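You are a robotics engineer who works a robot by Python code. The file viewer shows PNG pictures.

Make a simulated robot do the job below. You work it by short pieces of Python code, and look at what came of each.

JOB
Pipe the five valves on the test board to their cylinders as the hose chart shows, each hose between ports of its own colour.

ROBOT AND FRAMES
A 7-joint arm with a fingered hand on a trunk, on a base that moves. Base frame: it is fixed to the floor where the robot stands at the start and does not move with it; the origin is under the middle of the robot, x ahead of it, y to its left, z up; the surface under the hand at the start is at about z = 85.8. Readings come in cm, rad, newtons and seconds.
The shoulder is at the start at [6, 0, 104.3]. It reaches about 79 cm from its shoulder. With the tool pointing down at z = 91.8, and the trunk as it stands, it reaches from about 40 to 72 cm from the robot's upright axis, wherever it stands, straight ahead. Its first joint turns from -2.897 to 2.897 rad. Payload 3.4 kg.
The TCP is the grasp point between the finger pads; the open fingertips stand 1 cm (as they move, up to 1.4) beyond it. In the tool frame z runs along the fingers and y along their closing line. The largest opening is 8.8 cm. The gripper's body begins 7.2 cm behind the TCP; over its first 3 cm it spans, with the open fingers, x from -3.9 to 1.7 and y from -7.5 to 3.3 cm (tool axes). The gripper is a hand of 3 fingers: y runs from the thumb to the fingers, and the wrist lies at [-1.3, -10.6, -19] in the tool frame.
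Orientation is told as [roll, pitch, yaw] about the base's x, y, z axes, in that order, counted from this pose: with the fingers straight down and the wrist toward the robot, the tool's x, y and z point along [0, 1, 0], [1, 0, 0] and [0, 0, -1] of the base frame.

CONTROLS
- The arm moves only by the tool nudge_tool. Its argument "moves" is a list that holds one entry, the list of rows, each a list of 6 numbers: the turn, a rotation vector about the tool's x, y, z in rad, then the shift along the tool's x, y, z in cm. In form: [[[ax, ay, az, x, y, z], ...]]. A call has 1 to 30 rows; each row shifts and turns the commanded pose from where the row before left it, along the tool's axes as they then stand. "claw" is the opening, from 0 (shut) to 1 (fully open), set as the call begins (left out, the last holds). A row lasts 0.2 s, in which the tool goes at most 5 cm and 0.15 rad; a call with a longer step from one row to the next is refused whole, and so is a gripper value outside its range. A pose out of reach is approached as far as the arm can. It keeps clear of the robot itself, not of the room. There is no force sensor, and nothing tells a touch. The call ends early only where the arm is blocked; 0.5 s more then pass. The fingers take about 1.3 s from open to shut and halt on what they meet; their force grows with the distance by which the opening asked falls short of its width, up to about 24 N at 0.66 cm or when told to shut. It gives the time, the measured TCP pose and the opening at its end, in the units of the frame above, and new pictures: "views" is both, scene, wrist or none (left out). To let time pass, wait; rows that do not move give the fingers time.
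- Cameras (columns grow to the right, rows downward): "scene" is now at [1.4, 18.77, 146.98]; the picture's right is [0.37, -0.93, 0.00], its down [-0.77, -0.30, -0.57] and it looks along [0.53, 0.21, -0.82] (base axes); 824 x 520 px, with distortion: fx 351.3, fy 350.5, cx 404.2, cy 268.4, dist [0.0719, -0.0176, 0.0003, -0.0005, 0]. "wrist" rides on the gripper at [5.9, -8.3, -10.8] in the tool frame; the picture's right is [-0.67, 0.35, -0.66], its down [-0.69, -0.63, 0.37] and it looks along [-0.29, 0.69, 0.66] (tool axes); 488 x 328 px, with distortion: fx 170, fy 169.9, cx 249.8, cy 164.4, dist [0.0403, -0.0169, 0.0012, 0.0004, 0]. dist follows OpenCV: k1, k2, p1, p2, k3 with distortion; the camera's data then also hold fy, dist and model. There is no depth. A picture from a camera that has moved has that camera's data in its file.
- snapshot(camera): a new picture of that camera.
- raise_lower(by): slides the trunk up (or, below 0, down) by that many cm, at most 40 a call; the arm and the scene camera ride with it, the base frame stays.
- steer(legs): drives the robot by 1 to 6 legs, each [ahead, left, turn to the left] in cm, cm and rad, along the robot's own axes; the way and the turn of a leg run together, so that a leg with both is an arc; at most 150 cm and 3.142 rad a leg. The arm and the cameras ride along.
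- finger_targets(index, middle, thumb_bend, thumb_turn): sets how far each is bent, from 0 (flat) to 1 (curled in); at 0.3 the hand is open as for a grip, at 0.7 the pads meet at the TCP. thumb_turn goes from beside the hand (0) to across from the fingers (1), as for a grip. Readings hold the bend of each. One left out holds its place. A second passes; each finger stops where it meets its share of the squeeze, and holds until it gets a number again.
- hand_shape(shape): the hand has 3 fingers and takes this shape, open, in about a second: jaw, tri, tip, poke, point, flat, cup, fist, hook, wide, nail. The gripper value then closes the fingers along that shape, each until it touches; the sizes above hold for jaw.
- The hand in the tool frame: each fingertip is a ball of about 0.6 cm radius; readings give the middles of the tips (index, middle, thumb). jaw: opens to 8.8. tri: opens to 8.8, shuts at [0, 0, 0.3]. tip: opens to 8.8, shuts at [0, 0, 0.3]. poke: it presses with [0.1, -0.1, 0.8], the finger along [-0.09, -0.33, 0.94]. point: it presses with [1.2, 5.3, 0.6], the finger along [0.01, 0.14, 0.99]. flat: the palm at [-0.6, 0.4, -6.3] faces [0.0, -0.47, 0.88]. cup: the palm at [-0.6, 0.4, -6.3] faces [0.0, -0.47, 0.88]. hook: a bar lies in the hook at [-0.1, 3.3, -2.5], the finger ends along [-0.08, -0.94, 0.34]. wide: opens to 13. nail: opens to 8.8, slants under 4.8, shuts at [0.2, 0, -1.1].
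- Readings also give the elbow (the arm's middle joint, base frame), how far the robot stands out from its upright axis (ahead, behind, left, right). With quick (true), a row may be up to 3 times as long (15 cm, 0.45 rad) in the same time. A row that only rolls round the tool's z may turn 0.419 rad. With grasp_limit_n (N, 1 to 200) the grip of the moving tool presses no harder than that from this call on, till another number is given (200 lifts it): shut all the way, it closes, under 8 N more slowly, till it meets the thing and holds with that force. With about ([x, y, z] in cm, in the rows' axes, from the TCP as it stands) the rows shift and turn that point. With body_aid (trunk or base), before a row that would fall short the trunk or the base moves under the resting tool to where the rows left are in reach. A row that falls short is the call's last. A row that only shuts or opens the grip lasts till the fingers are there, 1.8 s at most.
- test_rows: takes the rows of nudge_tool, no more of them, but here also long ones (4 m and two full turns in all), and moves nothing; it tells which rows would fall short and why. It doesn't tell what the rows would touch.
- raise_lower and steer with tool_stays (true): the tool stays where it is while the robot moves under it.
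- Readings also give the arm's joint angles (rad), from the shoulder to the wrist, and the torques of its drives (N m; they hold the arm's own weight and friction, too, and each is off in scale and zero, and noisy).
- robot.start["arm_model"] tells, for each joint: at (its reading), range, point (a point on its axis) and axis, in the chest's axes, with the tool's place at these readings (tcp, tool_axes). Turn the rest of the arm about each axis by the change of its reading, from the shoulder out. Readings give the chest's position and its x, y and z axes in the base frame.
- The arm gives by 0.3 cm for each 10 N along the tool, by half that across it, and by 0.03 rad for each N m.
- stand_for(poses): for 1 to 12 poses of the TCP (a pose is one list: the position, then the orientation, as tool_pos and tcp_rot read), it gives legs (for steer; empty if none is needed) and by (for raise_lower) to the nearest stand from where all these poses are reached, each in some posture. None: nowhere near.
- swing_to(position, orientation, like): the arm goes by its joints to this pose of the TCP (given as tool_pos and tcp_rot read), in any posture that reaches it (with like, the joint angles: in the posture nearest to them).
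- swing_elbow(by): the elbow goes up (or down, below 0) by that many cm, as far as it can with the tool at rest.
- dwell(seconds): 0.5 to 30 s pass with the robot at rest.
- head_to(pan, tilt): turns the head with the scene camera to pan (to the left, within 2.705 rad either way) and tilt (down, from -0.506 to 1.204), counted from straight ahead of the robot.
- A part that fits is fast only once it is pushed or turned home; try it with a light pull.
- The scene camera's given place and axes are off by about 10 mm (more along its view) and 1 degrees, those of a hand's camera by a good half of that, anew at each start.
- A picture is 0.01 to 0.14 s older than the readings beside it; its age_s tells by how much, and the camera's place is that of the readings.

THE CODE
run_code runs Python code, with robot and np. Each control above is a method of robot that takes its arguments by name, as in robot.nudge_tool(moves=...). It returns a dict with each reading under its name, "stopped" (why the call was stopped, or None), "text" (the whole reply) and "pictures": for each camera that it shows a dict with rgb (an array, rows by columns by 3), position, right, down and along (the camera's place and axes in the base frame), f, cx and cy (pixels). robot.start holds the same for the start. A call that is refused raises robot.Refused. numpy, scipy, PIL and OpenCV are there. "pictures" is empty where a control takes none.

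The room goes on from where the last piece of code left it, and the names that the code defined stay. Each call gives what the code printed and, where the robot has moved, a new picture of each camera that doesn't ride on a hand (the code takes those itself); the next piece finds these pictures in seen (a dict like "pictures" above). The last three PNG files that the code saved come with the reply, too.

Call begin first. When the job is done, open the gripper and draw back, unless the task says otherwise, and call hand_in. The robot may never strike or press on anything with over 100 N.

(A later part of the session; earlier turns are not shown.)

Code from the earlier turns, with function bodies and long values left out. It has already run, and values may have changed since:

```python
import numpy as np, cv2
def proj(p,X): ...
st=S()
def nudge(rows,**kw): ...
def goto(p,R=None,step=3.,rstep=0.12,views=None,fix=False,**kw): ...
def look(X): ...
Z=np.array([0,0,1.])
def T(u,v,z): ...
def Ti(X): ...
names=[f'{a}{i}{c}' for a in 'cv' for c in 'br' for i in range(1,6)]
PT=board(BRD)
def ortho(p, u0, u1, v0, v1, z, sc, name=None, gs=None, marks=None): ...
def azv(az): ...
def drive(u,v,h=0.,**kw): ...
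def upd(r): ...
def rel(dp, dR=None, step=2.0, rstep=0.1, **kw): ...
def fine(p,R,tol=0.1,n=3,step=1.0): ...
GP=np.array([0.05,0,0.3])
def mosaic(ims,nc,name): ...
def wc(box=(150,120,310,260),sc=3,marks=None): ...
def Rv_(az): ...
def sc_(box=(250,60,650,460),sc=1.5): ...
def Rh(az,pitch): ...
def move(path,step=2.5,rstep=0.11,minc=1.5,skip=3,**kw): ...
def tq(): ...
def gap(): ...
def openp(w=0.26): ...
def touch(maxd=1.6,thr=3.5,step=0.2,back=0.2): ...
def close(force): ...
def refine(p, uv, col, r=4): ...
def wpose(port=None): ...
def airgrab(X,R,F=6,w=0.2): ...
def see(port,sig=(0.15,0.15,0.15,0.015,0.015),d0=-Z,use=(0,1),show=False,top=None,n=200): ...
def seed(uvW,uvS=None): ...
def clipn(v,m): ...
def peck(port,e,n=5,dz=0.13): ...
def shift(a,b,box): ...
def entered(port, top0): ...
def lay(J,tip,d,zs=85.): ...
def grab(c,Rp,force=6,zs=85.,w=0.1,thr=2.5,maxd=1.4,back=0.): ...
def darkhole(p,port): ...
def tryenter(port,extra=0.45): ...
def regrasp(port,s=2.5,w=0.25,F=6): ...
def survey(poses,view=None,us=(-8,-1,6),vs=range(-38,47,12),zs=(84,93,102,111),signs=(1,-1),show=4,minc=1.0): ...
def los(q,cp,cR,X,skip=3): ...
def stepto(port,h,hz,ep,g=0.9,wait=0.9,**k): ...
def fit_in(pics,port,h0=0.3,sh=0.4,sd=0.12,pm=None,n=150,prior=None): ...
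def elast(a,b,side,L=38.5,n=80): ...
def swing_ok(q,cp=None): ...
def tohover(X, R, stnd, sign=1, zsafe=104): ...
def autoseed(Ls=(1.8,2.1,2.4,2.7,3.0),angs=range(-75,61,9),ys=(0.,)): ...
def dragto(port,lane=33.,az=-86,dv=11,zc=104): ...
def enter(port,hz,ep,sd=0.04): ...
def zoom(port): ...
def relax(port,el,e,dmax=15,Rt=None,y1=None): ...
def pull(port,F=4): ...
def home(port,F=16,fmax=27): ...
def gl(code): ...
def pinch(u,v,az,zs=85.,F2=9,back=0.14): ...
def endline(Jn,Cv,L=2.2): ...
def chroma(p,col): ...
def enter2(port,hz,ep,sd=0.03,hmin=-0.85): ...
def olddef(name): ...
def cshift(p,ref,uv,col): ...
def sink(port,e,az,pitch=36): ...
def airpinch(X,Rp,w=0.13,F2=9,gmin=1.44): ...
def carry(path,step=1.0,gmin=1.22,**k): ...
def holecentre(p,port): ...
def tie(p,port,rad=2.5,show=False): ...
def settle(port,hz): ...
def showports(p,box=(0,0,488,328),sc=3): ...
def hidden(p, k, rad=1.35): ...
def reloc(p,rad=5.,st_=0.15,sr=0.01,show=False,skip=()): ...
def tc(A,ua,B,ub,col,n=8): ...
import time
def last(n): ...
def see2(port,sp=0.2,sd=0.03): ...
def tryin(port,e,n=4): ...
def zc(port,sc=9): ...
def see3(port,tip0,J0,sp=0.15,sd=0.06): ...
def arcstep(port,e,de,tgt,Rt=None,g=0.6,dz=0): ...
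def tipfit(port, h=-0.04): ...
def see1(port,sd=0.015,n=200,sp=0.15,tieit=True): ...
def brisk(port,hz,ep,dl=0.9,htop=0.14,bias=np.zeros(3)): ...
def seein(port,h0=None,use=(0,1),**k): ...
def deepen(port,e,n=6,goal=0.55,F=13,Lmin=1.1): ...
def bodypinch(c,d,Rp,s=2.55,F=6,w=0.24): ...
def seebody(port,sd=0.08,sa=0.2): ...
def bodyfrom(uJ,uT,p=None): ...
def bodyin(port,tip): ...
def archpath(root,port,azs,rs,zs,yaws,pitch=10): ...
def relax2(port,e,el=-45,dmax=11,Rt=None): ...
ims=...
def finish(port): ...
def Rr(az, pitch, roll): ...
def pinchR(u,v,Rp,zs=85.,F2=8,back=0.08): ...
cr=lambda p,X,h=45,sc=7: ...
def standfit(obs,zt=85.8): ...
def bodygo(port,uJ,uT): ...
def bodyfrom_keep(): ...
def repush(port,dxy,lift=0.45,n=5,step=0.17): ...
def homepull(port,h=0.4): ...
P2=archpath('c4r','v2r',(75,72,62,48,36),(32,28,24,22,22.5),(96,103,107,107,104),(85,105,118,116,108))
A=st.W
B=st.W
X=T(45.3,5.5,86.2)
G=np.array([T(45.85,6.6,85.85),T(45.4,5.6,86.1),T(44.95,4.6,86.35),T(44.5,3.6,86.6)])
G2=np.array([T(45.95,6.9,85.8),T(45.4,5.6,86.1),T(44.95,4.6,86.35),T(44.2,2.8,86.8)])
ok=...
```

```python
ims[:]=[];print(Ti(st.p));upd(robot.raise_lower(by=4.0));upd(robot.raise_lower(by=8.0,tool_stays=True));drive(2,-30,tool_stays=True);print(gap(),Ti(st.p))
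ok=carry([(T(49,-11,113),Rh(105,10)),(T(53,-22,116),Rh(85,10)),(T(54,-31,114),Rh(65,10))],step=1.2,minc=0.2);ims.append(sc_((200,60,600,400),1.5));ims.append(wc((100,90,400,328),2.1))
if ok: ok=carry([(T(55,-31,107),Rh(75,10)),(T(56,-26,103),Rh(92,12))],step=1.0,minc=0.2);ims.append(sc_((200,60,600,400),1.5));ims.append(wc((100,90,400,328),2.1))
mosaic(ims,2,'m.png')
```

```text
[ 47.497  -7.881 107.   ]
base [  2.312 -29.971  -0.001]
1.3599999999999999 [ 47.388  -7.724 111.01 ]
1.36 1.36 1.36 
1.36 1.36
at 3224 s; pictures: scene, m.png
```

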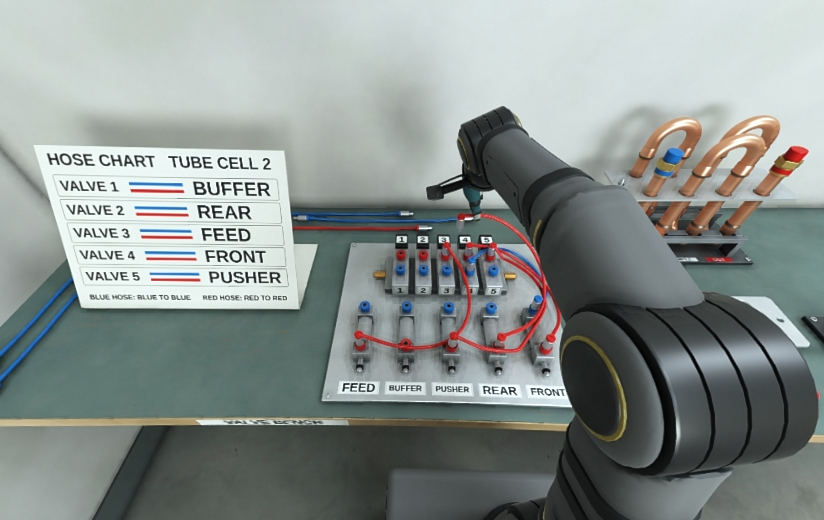

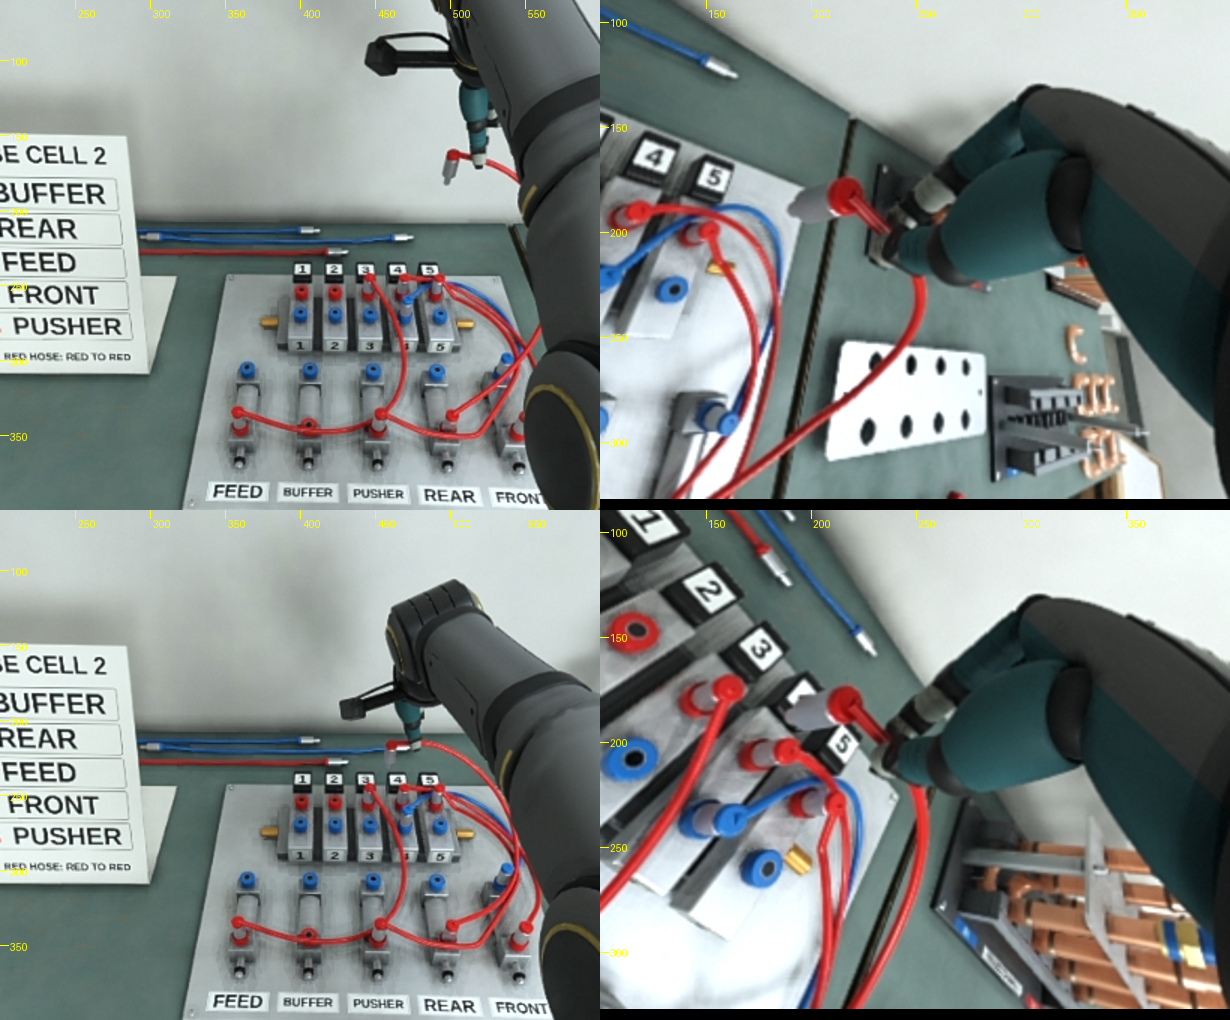

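```python
ims[:]=[];port='v2r'
ok=carry([(T(56,-24,108),Rh(100,12)),(T(57.5,-19,107),Rh(112,14)),(PT[port]-azv(122)*2.5+Z*7.3,Rh(122,16))],step=1.0,minc=0.2);ims.append(sc_((300,130,600,400),2));ims.append(wc((100,90,400,328),2.1))
upd(robot.dwell(seconds=0.8));wpose(port);autoseed(ys=(-0.5,0,0.5));st.y0=float(st.top[1]);st.Lp=None;st.held=True;hz,ep=see1(port,sd=0.03);ims+=st.ims;print(holecentre(st.W,port),st.r['fingertips'],st.q.round(2))
mosaic(ims,3,'m.png')
```

```text
1.52 1.52 1.39 
seed [ 2.33 -0.35 -0.66] sc 6.7 L 2.50
h 3.42 plane err [ 1.99 -0.42] d [-0.04  0.02] sc 6.6 top [ 2.32 -0.35 -0.68] yfree -0.28
(array([-0.138, -0.284]), np.float64(0.20551720261573792)) [[0.14, 0.38, 0.34], [-0.68, -0.19, -4.82], [-0.02, -1.13, 0.43]] [-0.16  0.2   0.07  1.65 -0.04  0.61 -0.4 ]
at 3233 s; pictures: scene, m.png
```

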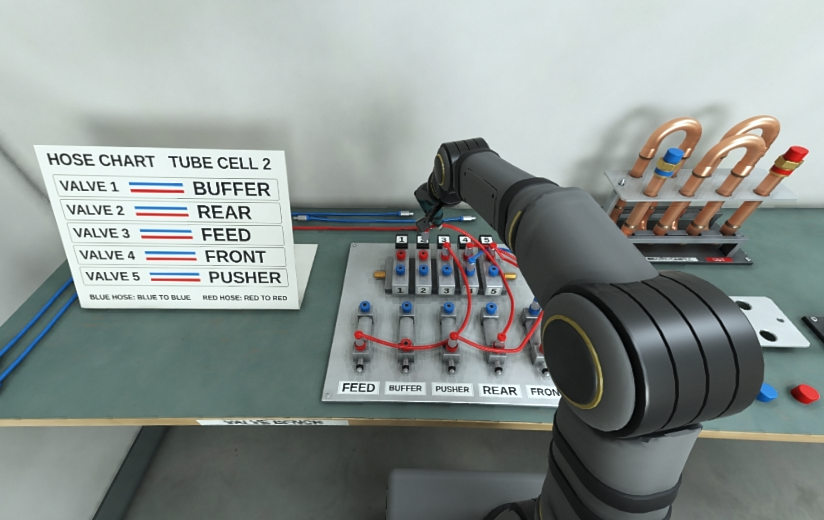

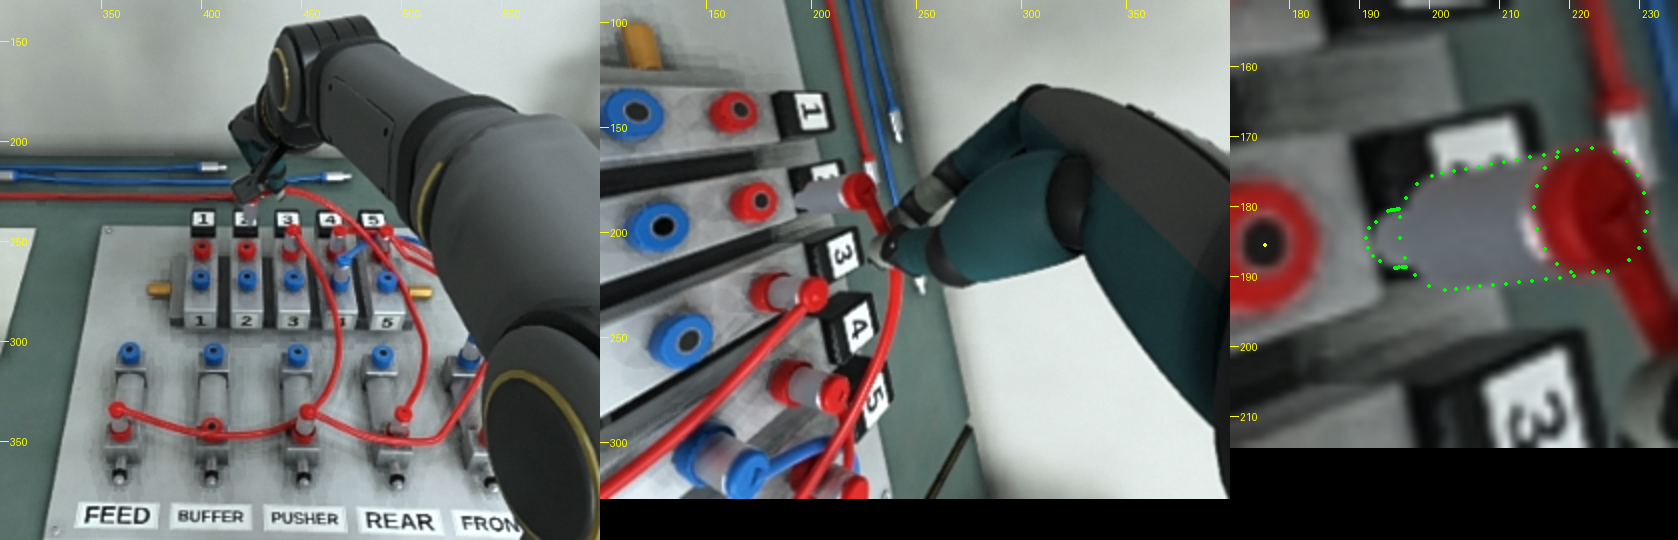

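```python
ims[:]=[];st.tb[port]=np.array([-0.1,-0.2]);hz,ep=stepto(port,1.8,hz,ep,g=1.0,wait=1.0,sd=0.03);hz,ep=stepto(port,0.9,hz,ep,g=1.0,wait=1.0,sd=0.03)
e=see2(port,0.2,0.03);ims+=st.ims;e=see2(port,0.2,0.03);ft=np.array(st.r['fingertips']);print(np.linalg.norm(st.top-(ft[0]+ft[2])/2));mosaic(ims,4,'m.png')
```

```text
h 1.70 plane err [ 0.09 -0.08] d [-0.01  0.02] sc 6.3 top [ 2.35 -0.35 -0.6 ] yfree -0.35
h 0.88 plane err [-0.01 -0.01] d [-0.    0.01] sc 6.3 top [ 2.37 -0.35 -0.58] yfree -0.39
stereo tip [-0.65  0.06  0.83] d [-0.01  0.02] sc 6.7 top [ 2.35 -0.3  -0.51]
stereo tip [-0.64  0.05  0.81] d [-0.01  0.02] sc 6.7 top [ 2.34 -0.28 -0.49]
2.3969909596667804
at 3241 s; pictures: scene, m.png
```

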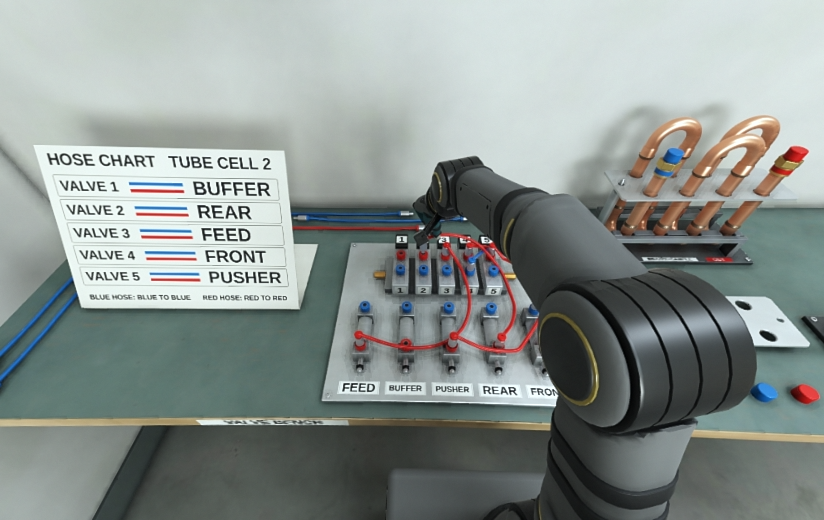

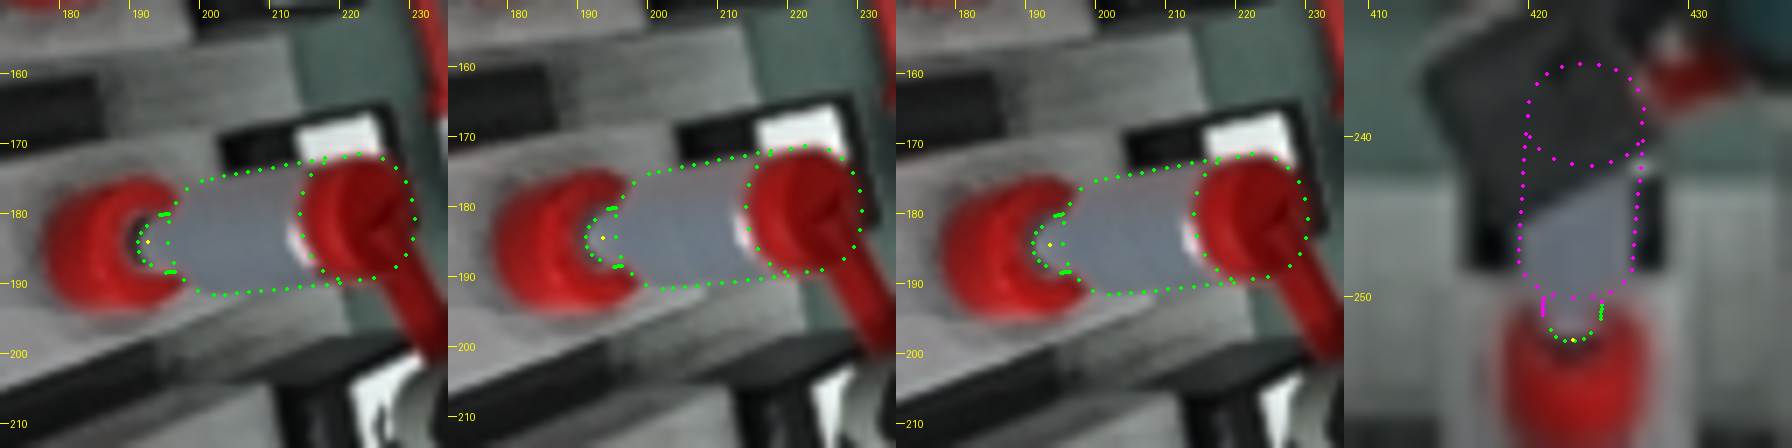

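```python
st.y0=-0.35;hz,ep=see1(port,sd=0.03);hz,sh=enter2(port,hz,ep,hmin=-0.9);ims0=list(ims);e=settle(port,hz);mosaic(ims0+[zc(port,7.5)],5,'m.png');st.held=False;seein(port,0.15,sh=0.2,sd=0.06);st.held=True
```

```text
h 0.91 plane err [-0.01 -0.02] d [-0.01  0.01] sc 6.3 top [ 2.37 -0.35 -0.61] yfree -0.33
h 0.77 plane err [-0.08 -0.04] d [-0.02  0.01] sc 6.4 top [ 2.37 -0.35 -0.62] yfree -0.33
h 0.53 plane err [ 0.06 -0.03] d [0.   0.01] sc 6.3 top [ 2.37 -0.35 -0.6 ] yfree -0.35
(0.54, [0.03, -0.04], [0.0, 0.0])
(0.47, [0.01, 0.05], [0.0, -0.1])
(0.33, [0.04, 0.01], [-0.2, -0.1])
(0.14, [-0.01, -0.03], [-0.5, -0.0])
(-0.08, [-0.03, -0.01], [-0.5, -0.2])
(-0.27, [-0.0, -0.03], [0.7, -0.3])
(-0.43, [0.01, 0.04], [2.3, -0.5])
dark 0.00
depth 0.15 top off [ 0.23 -0.07] tool top [ 2.17 -0.37 -1.06] pinch-J [ 1.59 -1.86 -0.72] gap 1.48 sc 250 dark 0.00
y0 -0.39
depth 0.06 top off [ 0.2  -0.07] tool top [ 2.18 -0.39 -1.15] pinch-J [ 1.62 -1.87 -0.81] gap 1.48 sc 250 dark 0.00
at 3257 s; pictures: scene, m.png
```

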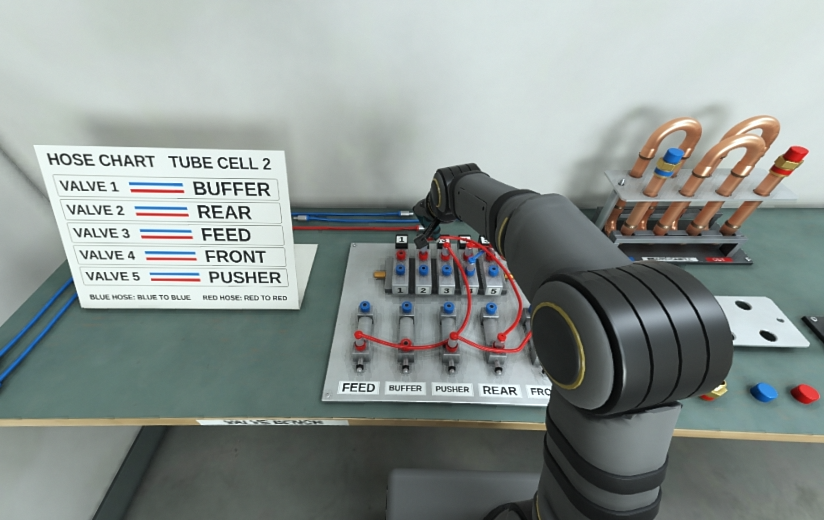

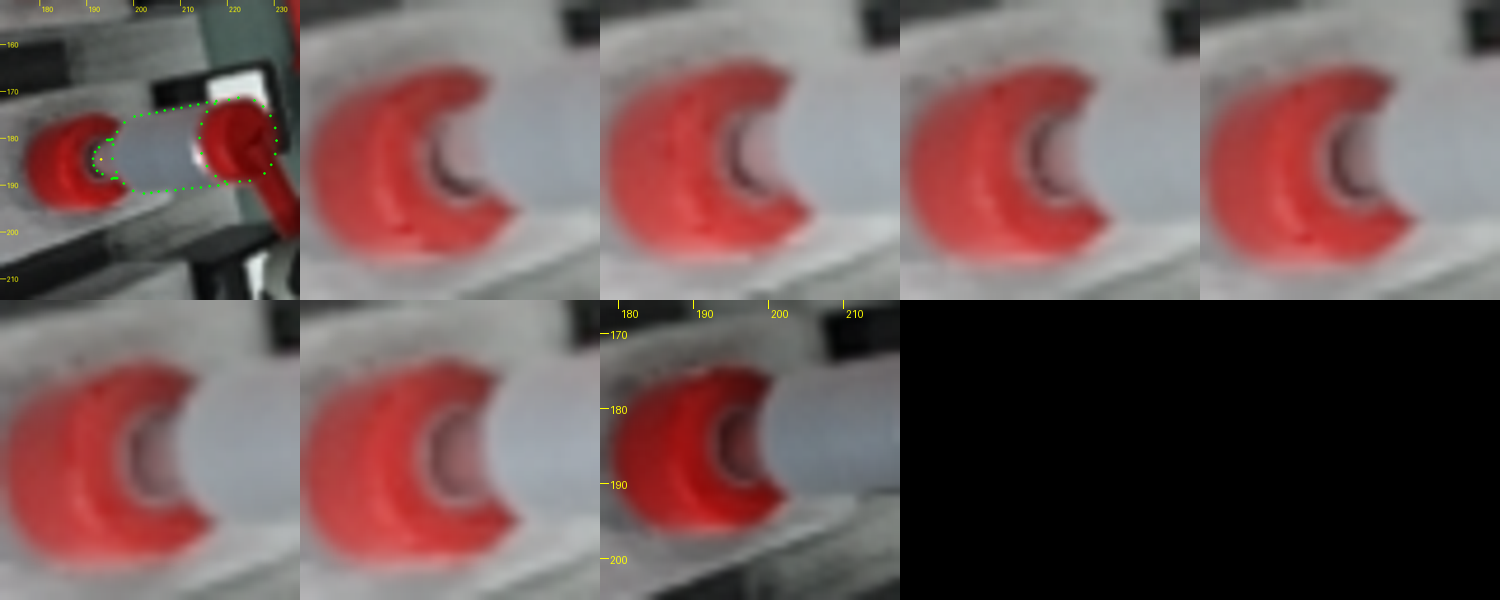

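```python
ims[:]=[];st.t0=tq();e=seein(port,0.2,sh=0.08,sd=0.06);e,ok=relax2(port,e,-42);print(ok,st.r['fingertips'])
if ok: e=deepen(port,e,n=6,F=11,Lmin=1.15)
mosaic(ims,5,'m.png')
```

```text
depth 0.08 top off [ 0.23 -0.05] tool top [ 2.17 -0.36 -1.13] pinch-J [ 1.59 -1.88 -0.79] gap 1.48 sc 250 dark 0.00
depth 0.23 top off [ 0.04 -0.03] tool top [ 1.93 -0.33 -1.29] pinch-J [ 1.47 -1.73 -1.01] gap 1.46 sc 250 dark 0.00
depth 0.21 top off [-0.06 -0.04] tool top [ 1.62 -0.38 -1.6 ] pinch-J [ 1.39 -1.53 -1.4 ] gap 1.35 sc 258 dark 0.00
depth 0.29 top off [-0.05  0.01] tool top [ 1.37 -0.41 -1.79] pinch-J [ 1.32 -1.36 -1.64] gap 1.35 sc 261 dark 0.00
True [[0.11, 0.27, 0.32], [-0.68, -0.19, -4.82], [0.16, -1.08, 0.35]]
F [-1.2 -0.9  4.2] depth 0.44 top off [-0.04 -0.15] tool top [ 1.02 -0.44 -1.81] pinch-J [ 1.17 -1.05 -1.76] gap 1.34 sc 261 dark 0.00
F [-0.3 -0.9  4.6] depth 0.53 top off [-0.14  0.04] tool top [ 0.83 -0.45 -1.94] pinch-J [ 1.1  -0.93 -1.93] gap 1.34 sc 256 dark 0.00
F [ 1.5 -1.3  5.5] depth 0.64 top off [-0.17  0.02] tool top [ 0.7  -0.4  -2.14] pinch-J [ 1.03 -0.88 -2.17] gap 1.34 sc 244 dark 0.00
at 3264 s; pictures: scene, m.png
```

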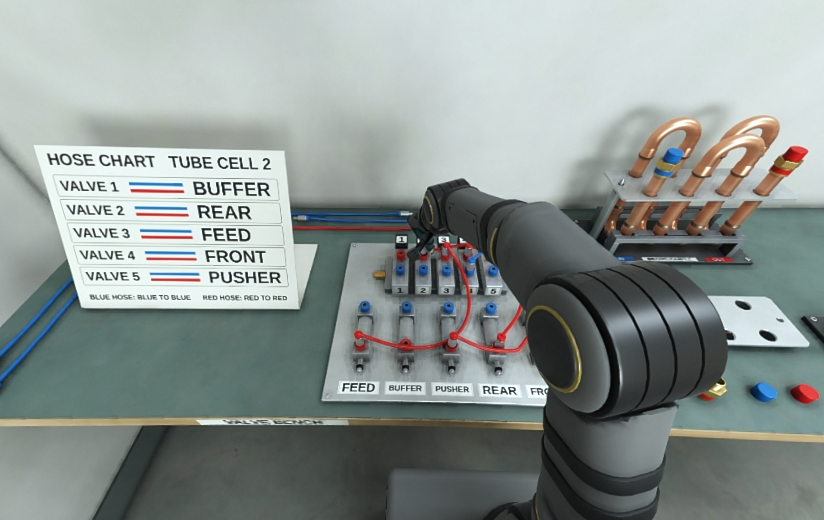

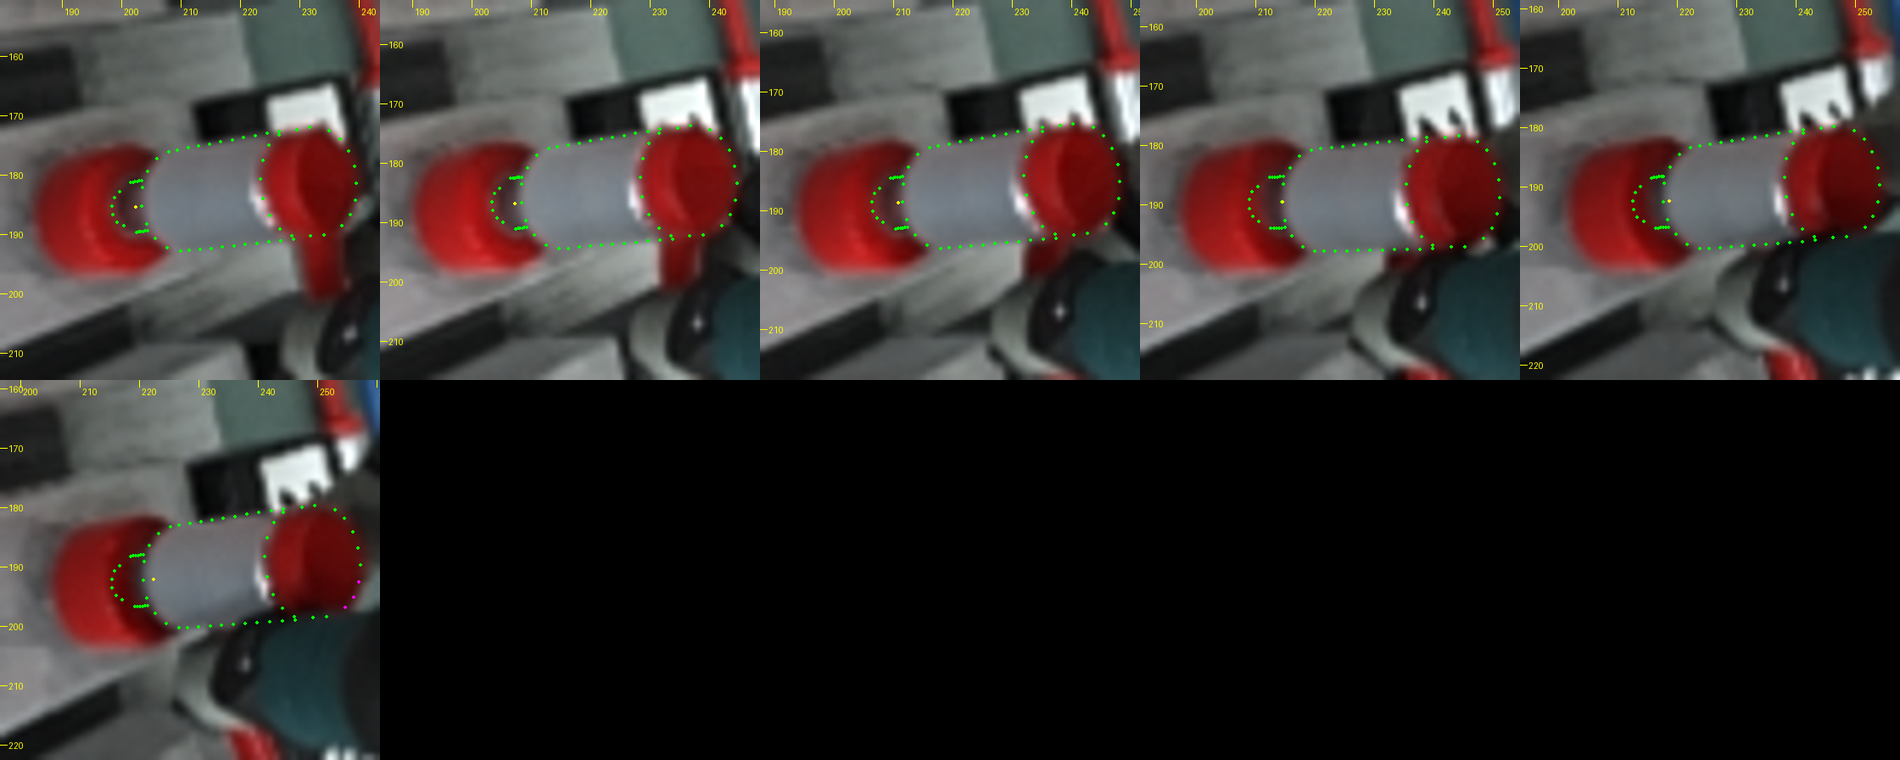

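```python
if finish(port):
    move([(T(52,-24,108),Rh(80,5))],minc=0.5);wpose();ortho(st.W,30,62,-44,0,91,25,'a.png',gs=4,marks=np.array([PT[k] for k in names]));print(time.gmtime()[3:5])
```

```text
depth 0.59 top off [-0.09  0.11] tool top [ 0.65 -0.35 -2.37] pinch-J [ 0.99 -0.93 -2.4 ] gap 3.58 sc 257 dark 0.00
err [-0.08  0.01 -0.03]
gap 2.19 [[-0.12, 1.13, 0.23], [-0.7, -0.26, -4.68], [0.0, -1.06, 0.26]]
[(0.05, 1), (0.06, 6), (0.12, 9), (0.18, 11), (0.21, 13), (0.3, 16), (0.43, 17), (0.8, 14), (0.93, 14), (0.99, 15)] [[0.12, 0.83, 0.29], [-0.78, -0.16, -4.83], [-0.2, -1.09, 0.17]]
weak tie 4.3 pull [-4.8, -4.9, -5.0] gap 2.16
depth 1.27 top off [0.05 0.08] tool top [0.31 0.02 1.11] pinch-J [-0.01 -0.03  0.85] gap 3.47 sc 260 dark 0.00
v2r True 10
(6, 14)
at 3293 s; pictures: scene, m.png, a.png
```

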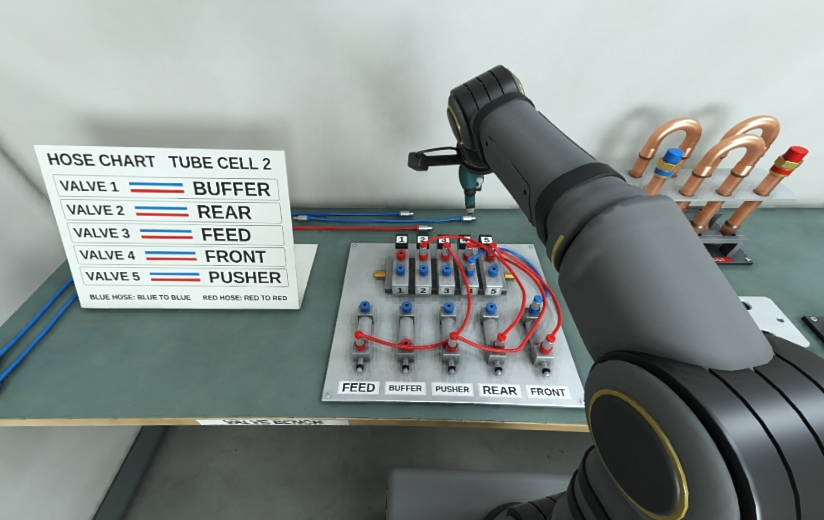

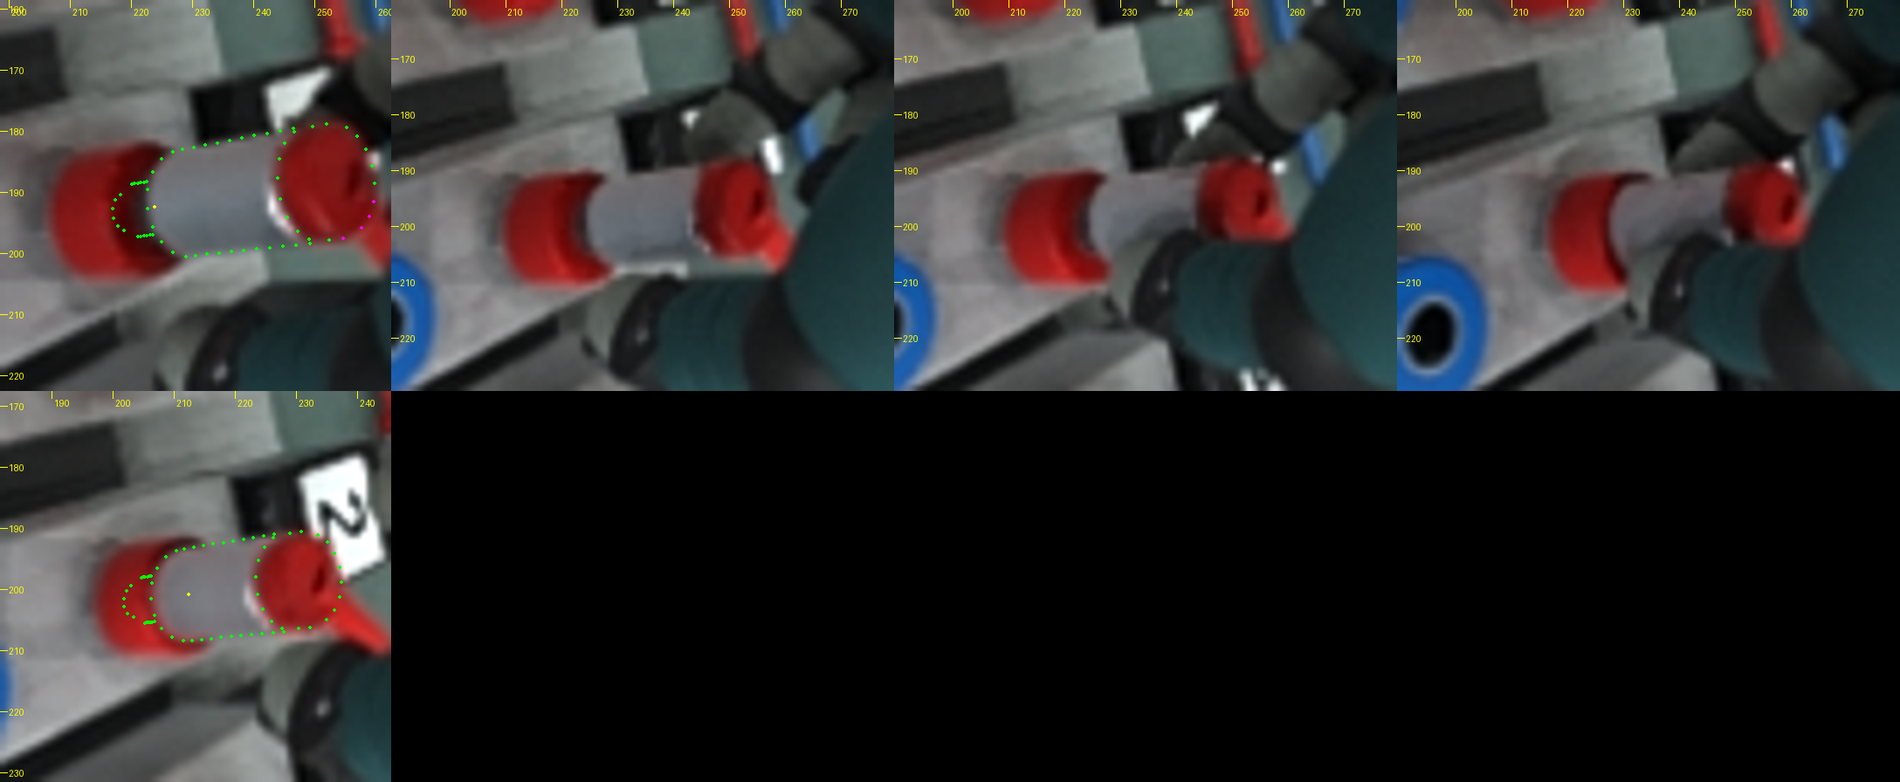

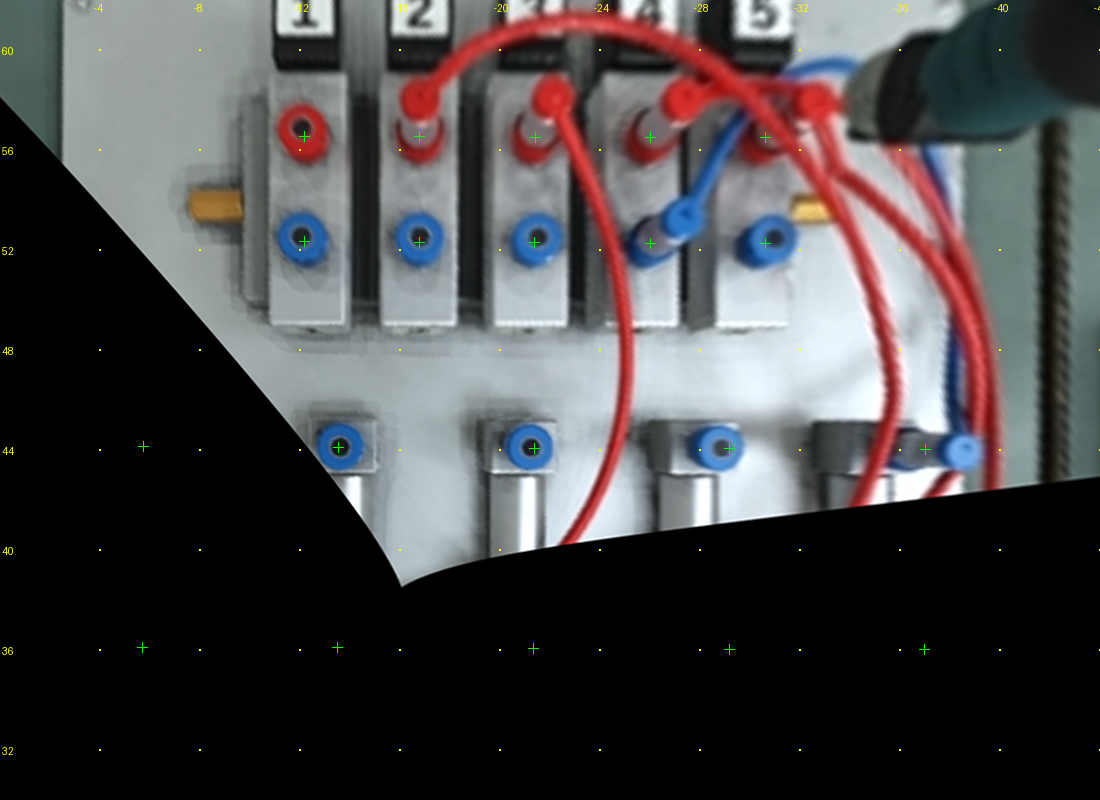

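```python
def tract(F0,pts,L=37):
    F=np.array(F0,float);out=[];mc=99
    for a,b in zip(pts[:-1],pts[1:]):
        for t in np.linspace(0,1,20):
            h=np.array(a)+t*(np.array(b)-np.array(a));Lh=np.sqrt(L*L-(h[2]-86)**2);d=F-h[:2];n=np.linalg.norm(d)
            if n>Lh: F=h[:2]+d/n*Lh
            S_=h[:2]+np.linspace(0,1.1,30)[:,None]*(F-h[:2]);mc=min(mc,np.min(np.hypot(np.maximum(46.5-S_[:,0],0),np.maximum(np.maximum(S_[:,1]-49.6,8.2-S_[:,1]),0))))
        out.append((np.round(F,1).tolist(),round(np.degrees(np.arctan2(-d[1],-d[0]))%360)))
    return out,mc
pts=[(34,53.4,86),(30,53.4,95),(14,53.4,102),(10,46,104),(13,34,104),(21,22,103),(33,10,100),(40.5,-2,97),(40.8,-8,95)]
o,mc=tract((70,53.4),pts);print(o,mc)
PB=[(T(*p),Rv_(y)) for p,y in zip(pts,[180]+[x[1] for x in o])]
for vb in (10,-5): 
    oo=survey(PB[:6],us=(-15,-8,-1),vs=(vb,),zs=(100,108),signs=(1,),show=2)
oo=survey(PB[5:]+[(T(40.8,-8,89),Rv_(268))],us=(-8,-1,6),vs=(-38,-30,-20,-5),zs=(100,108),signs=(1,),show=3)
```

```text
[([65.9, 53.4], 180), ([47.4, 53.4], 180), ([41.6, 52.7], 192), ([40.0, 51.8], 214), ([38.4, 49.9], 238), ([36.8, 44.0], 264), ([36.9, 33.1], 276), ([37.4, 27.7], 275)] 3.7823081823540345
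    1.88 (-15, 10, 108) 1 0.34 0.67 (4.0, 'table', 3) [-0.46  0.3  -0.32  1.72  0.49  1.66 -2.54] 
    1.81 (-8, 10, 108) 1 0.31 0.56 (np.float64(2.645272273618154), 'self') [-0.83  0.05 -0.62  2.03  0.46  1.57 -2.5 ] 
    -8.37 (-1, -5, 108) 1 0.24 0.61 (np.float64(0.24571318718446822), 'self') [-0.78  0.07 -0.06  2.    0.64  1.34 -2.1 ] 
    -8.45 (-1, -5, 100) 1 0.21 0.84 (np.float64(0.31837812823915623), 'self') [-0.92 -0.01 -0.2   1.83  0.61  1.55 -1.95] 
    1.53 (6, -30, 108) 1 0.21 1.29 (1.6, 'cyl', 3) [-0.62  0.72 -0.12  1.56  0.4   1.46 -2.77] 
    1.19 (6, -30, 100) 1 0.09 1.51 (1.6, 'cyl', 3) [-0.61  0.57 -0.11  1.52  0.37  1.64 -2.69] 
    1.07 (-1, -30, 108) 1 0.06 1.47 (1.6, 'cyl', 3) [-0.53  0.95 -0.12  1.15  0.37  1.65 -2.76]
at 3293 s; pictures: none, as the robot has not moved
```

```python
tohover(T(34,53.4,91.5),Rv_(180),(-13,10,106));wpose();ortho(st.W,25,43,48,62,85.6,45,'a.png');look(T(40,35,86))
```

```text
base [-13.039  10.391  -0.009]
swung [-0.65  0.96  0.01  0.97  0.64  0.89 -1.24] dq 0.04 (10.7, 'table', 0)
at [34.  53.4 91.5] [-0.65  0.96  0.02  0.97  0.63  0.9  -1.25]
at 3304 s; pictures: scene, a.png
```

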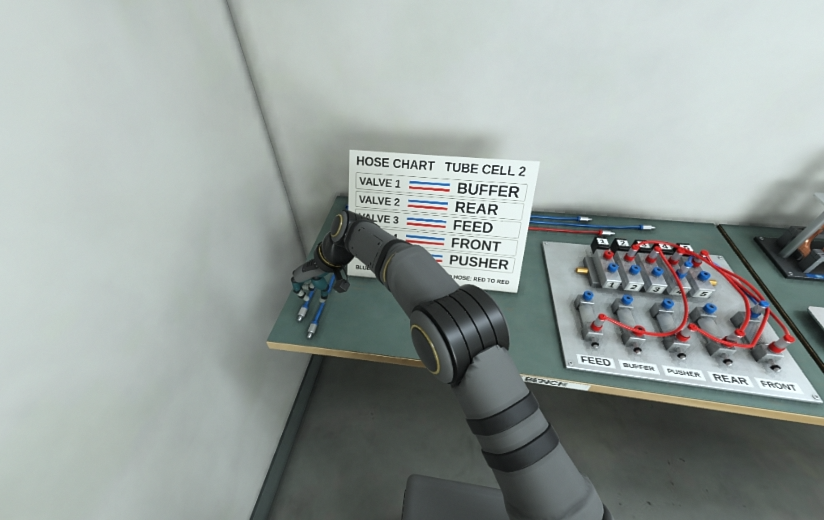

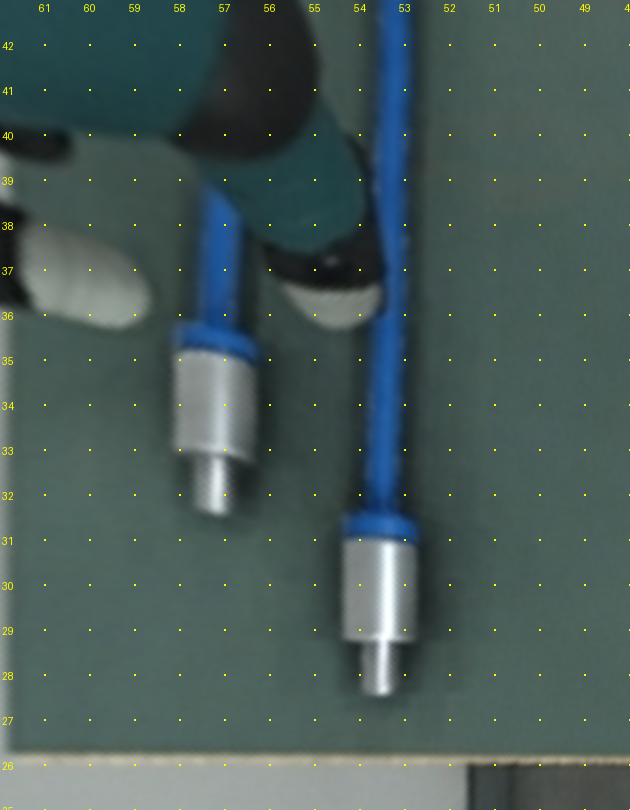

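```python
ok=pinch(33.9,53.45,179,zs=85,back=0.06,F2=8);print(ok)
if ok:
    ok=carry([(T(30,53.4,95),Rv_(180)),(T(22,53.4,99),Rv_(180)),(T(14,53.4,102),Rv_(180)),(T(10,46,104),Rv_(192))],step=1.5,minc=0.3);ims.append(sc_((200,150,600,450),1.5));mosaic(ims,3,'m.png')
```

```text
touch at z 85.64 F 5.7
err [ 0.05  0.15 -0.04] open 2.10
gap 2.09 [[0.03, 1.03, 0.36], [-0.64, -0.32, -4.08], [0.02, -1.06, 0.13]]
2.18 2.19 2.19
True
2.19 2.19 2.19 2.19
at 3337 s; pictures: scene, m.png
```

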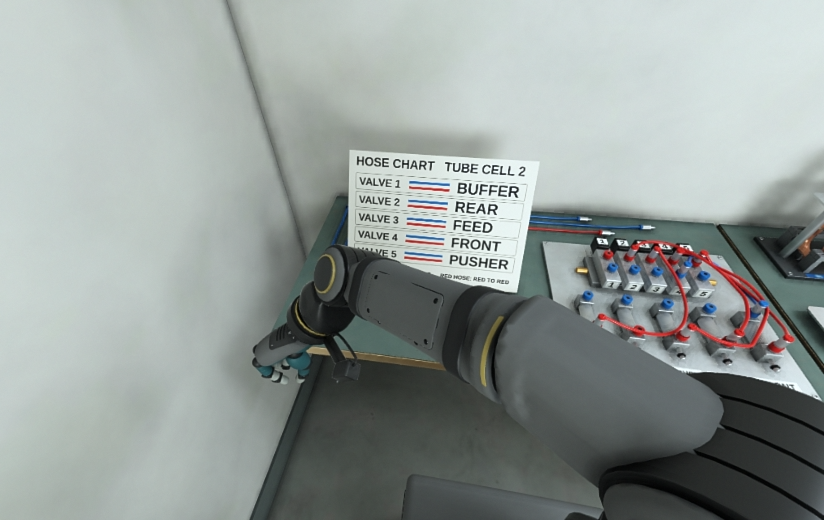

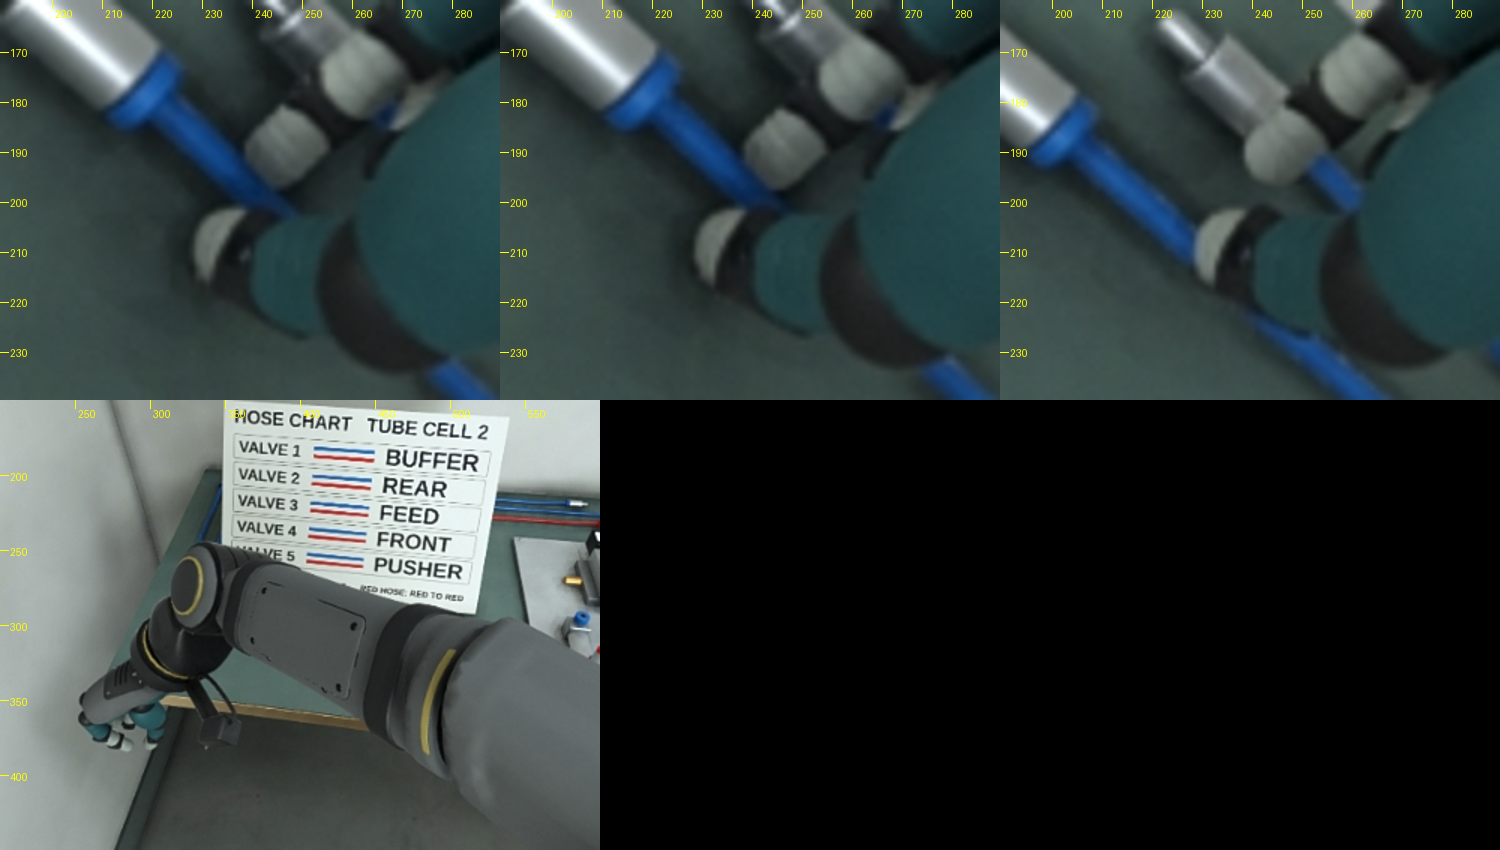

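```python
def grab(c,Rp,force=6,zs=85.,w=0.1,thr=2.5,maxd=1.4,back=0.):
    X=np.array([c[0],c[1],zs+0.6])
    if np.linalg.norm(X-(st.p+st.R@GP))>2: goto(X+Z*2.5-Rp@GP,Rp,step=1.5)
    fine(X+Z*0.75-Rp@GP,Rp,tol=0.1,n=3)
    nudge([[0]*6]*3,claw=w,grasp_limit_n=200);upd(robot.dwell(seconds=0.8))
    touch(maxd,thr=thr,back=back,step=0.15);z=(st.fp+st.fR@GP)[2];e=X-(st.fp+st.fR@GP);print('err',Ti(e).round(2),'open %.2f'%gap())
    st.im0=wc((190,160,290,240),5)
    if z>zs+1.0: print('BLOCKED');return False
    for k in range(3):
        g=close(force);print('gap %.2f'%g,st.r['fingertips'])
        if g<1.62: break
        nudge([[0]*6]*3,claw=w+0.04,grasp_limit_n=200);rel(Z*0.08,step=0.08)
    st.im1=wc((190,160,290,240),5);return 1.18<g<1.62
openp(0.2);move([(T(20,53,100),Rv_(180)),(T(34,53.4,91.5),Rv_(180))],minc=0.3);wpose();ortho(st.W,25,43,48,62,85.6,45,'a.png')
ok=pinch(33.9,53.45,179,zs=85,back=0.1,F2=8);print(ok)
```

```text
touch at z 85.73 F 4.3
err [-0.11  0.15 -0.13] open 2.14
gap 1.37 [[0.09, 0.69, 0.41], [-0.85, -0.23, -4.88], [-0.05, -0.68, 0.43]]
1.37 1.37 1.38
True
at 3359 s; pictures: scene, a.png, m.png
```

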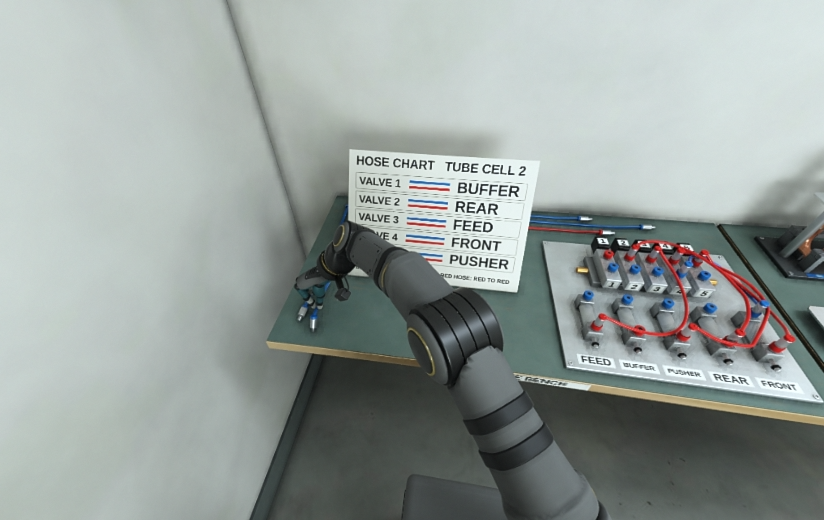

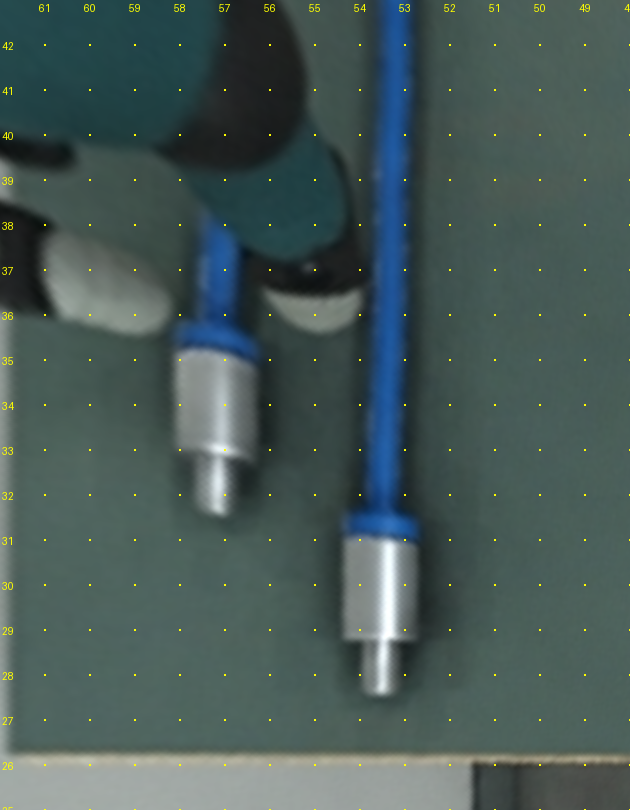

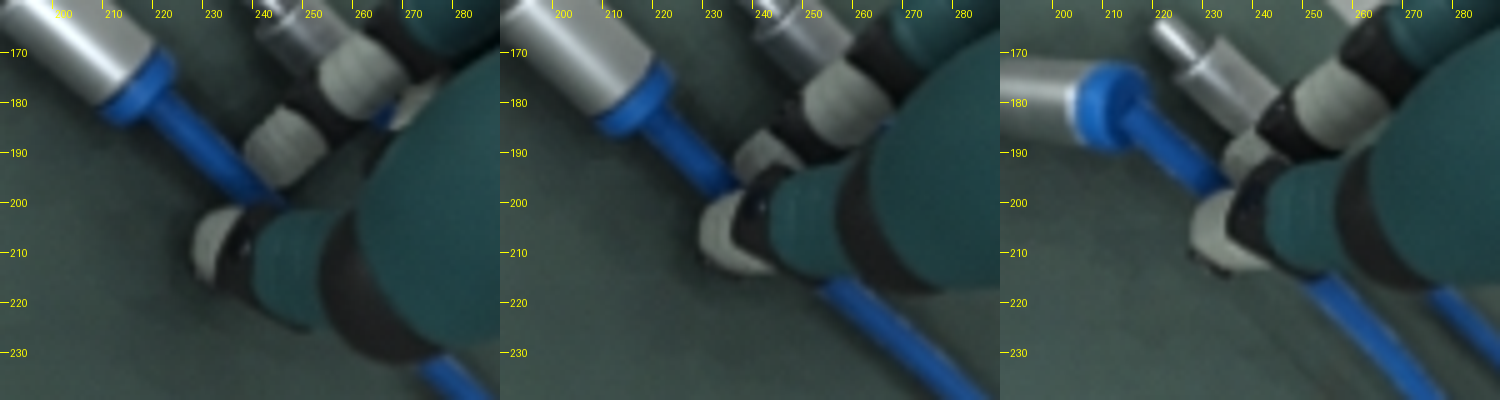

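```python
src=olddef('grab')[-1][1].replace("""    for k in range(3):
        g=close(force);print('gap %.2f'%g,st.r['fingertips'])
        if g<1.62: break
        nudge([[0]*6]*3,claw=w+0.04,grasp_limit_n=200);rel(Z*0.08,step=0.08)""","""    for k in range(4):
        g=close(force+3*min(k,2));print('gap %.2f'%g,st.r['fingertips'])
        if g<1.62: break
        nudge([[0]*6]*3,claw=w+0.04,grasp_limit_n=200)
        if k: rel(Z*0.05,step=0.05)""");exec(src)
rel(-Z*2.7,step=0.5);nudge([[0]*6]*3,claw=0.14,grasp_limit_n=200);rel(Z*5.5,step=1);wpose();ortho(st.W,27,38,49,59,85.6,55,'a.png')
```

```text
at 3364 s; pictures: scene, a.png
```

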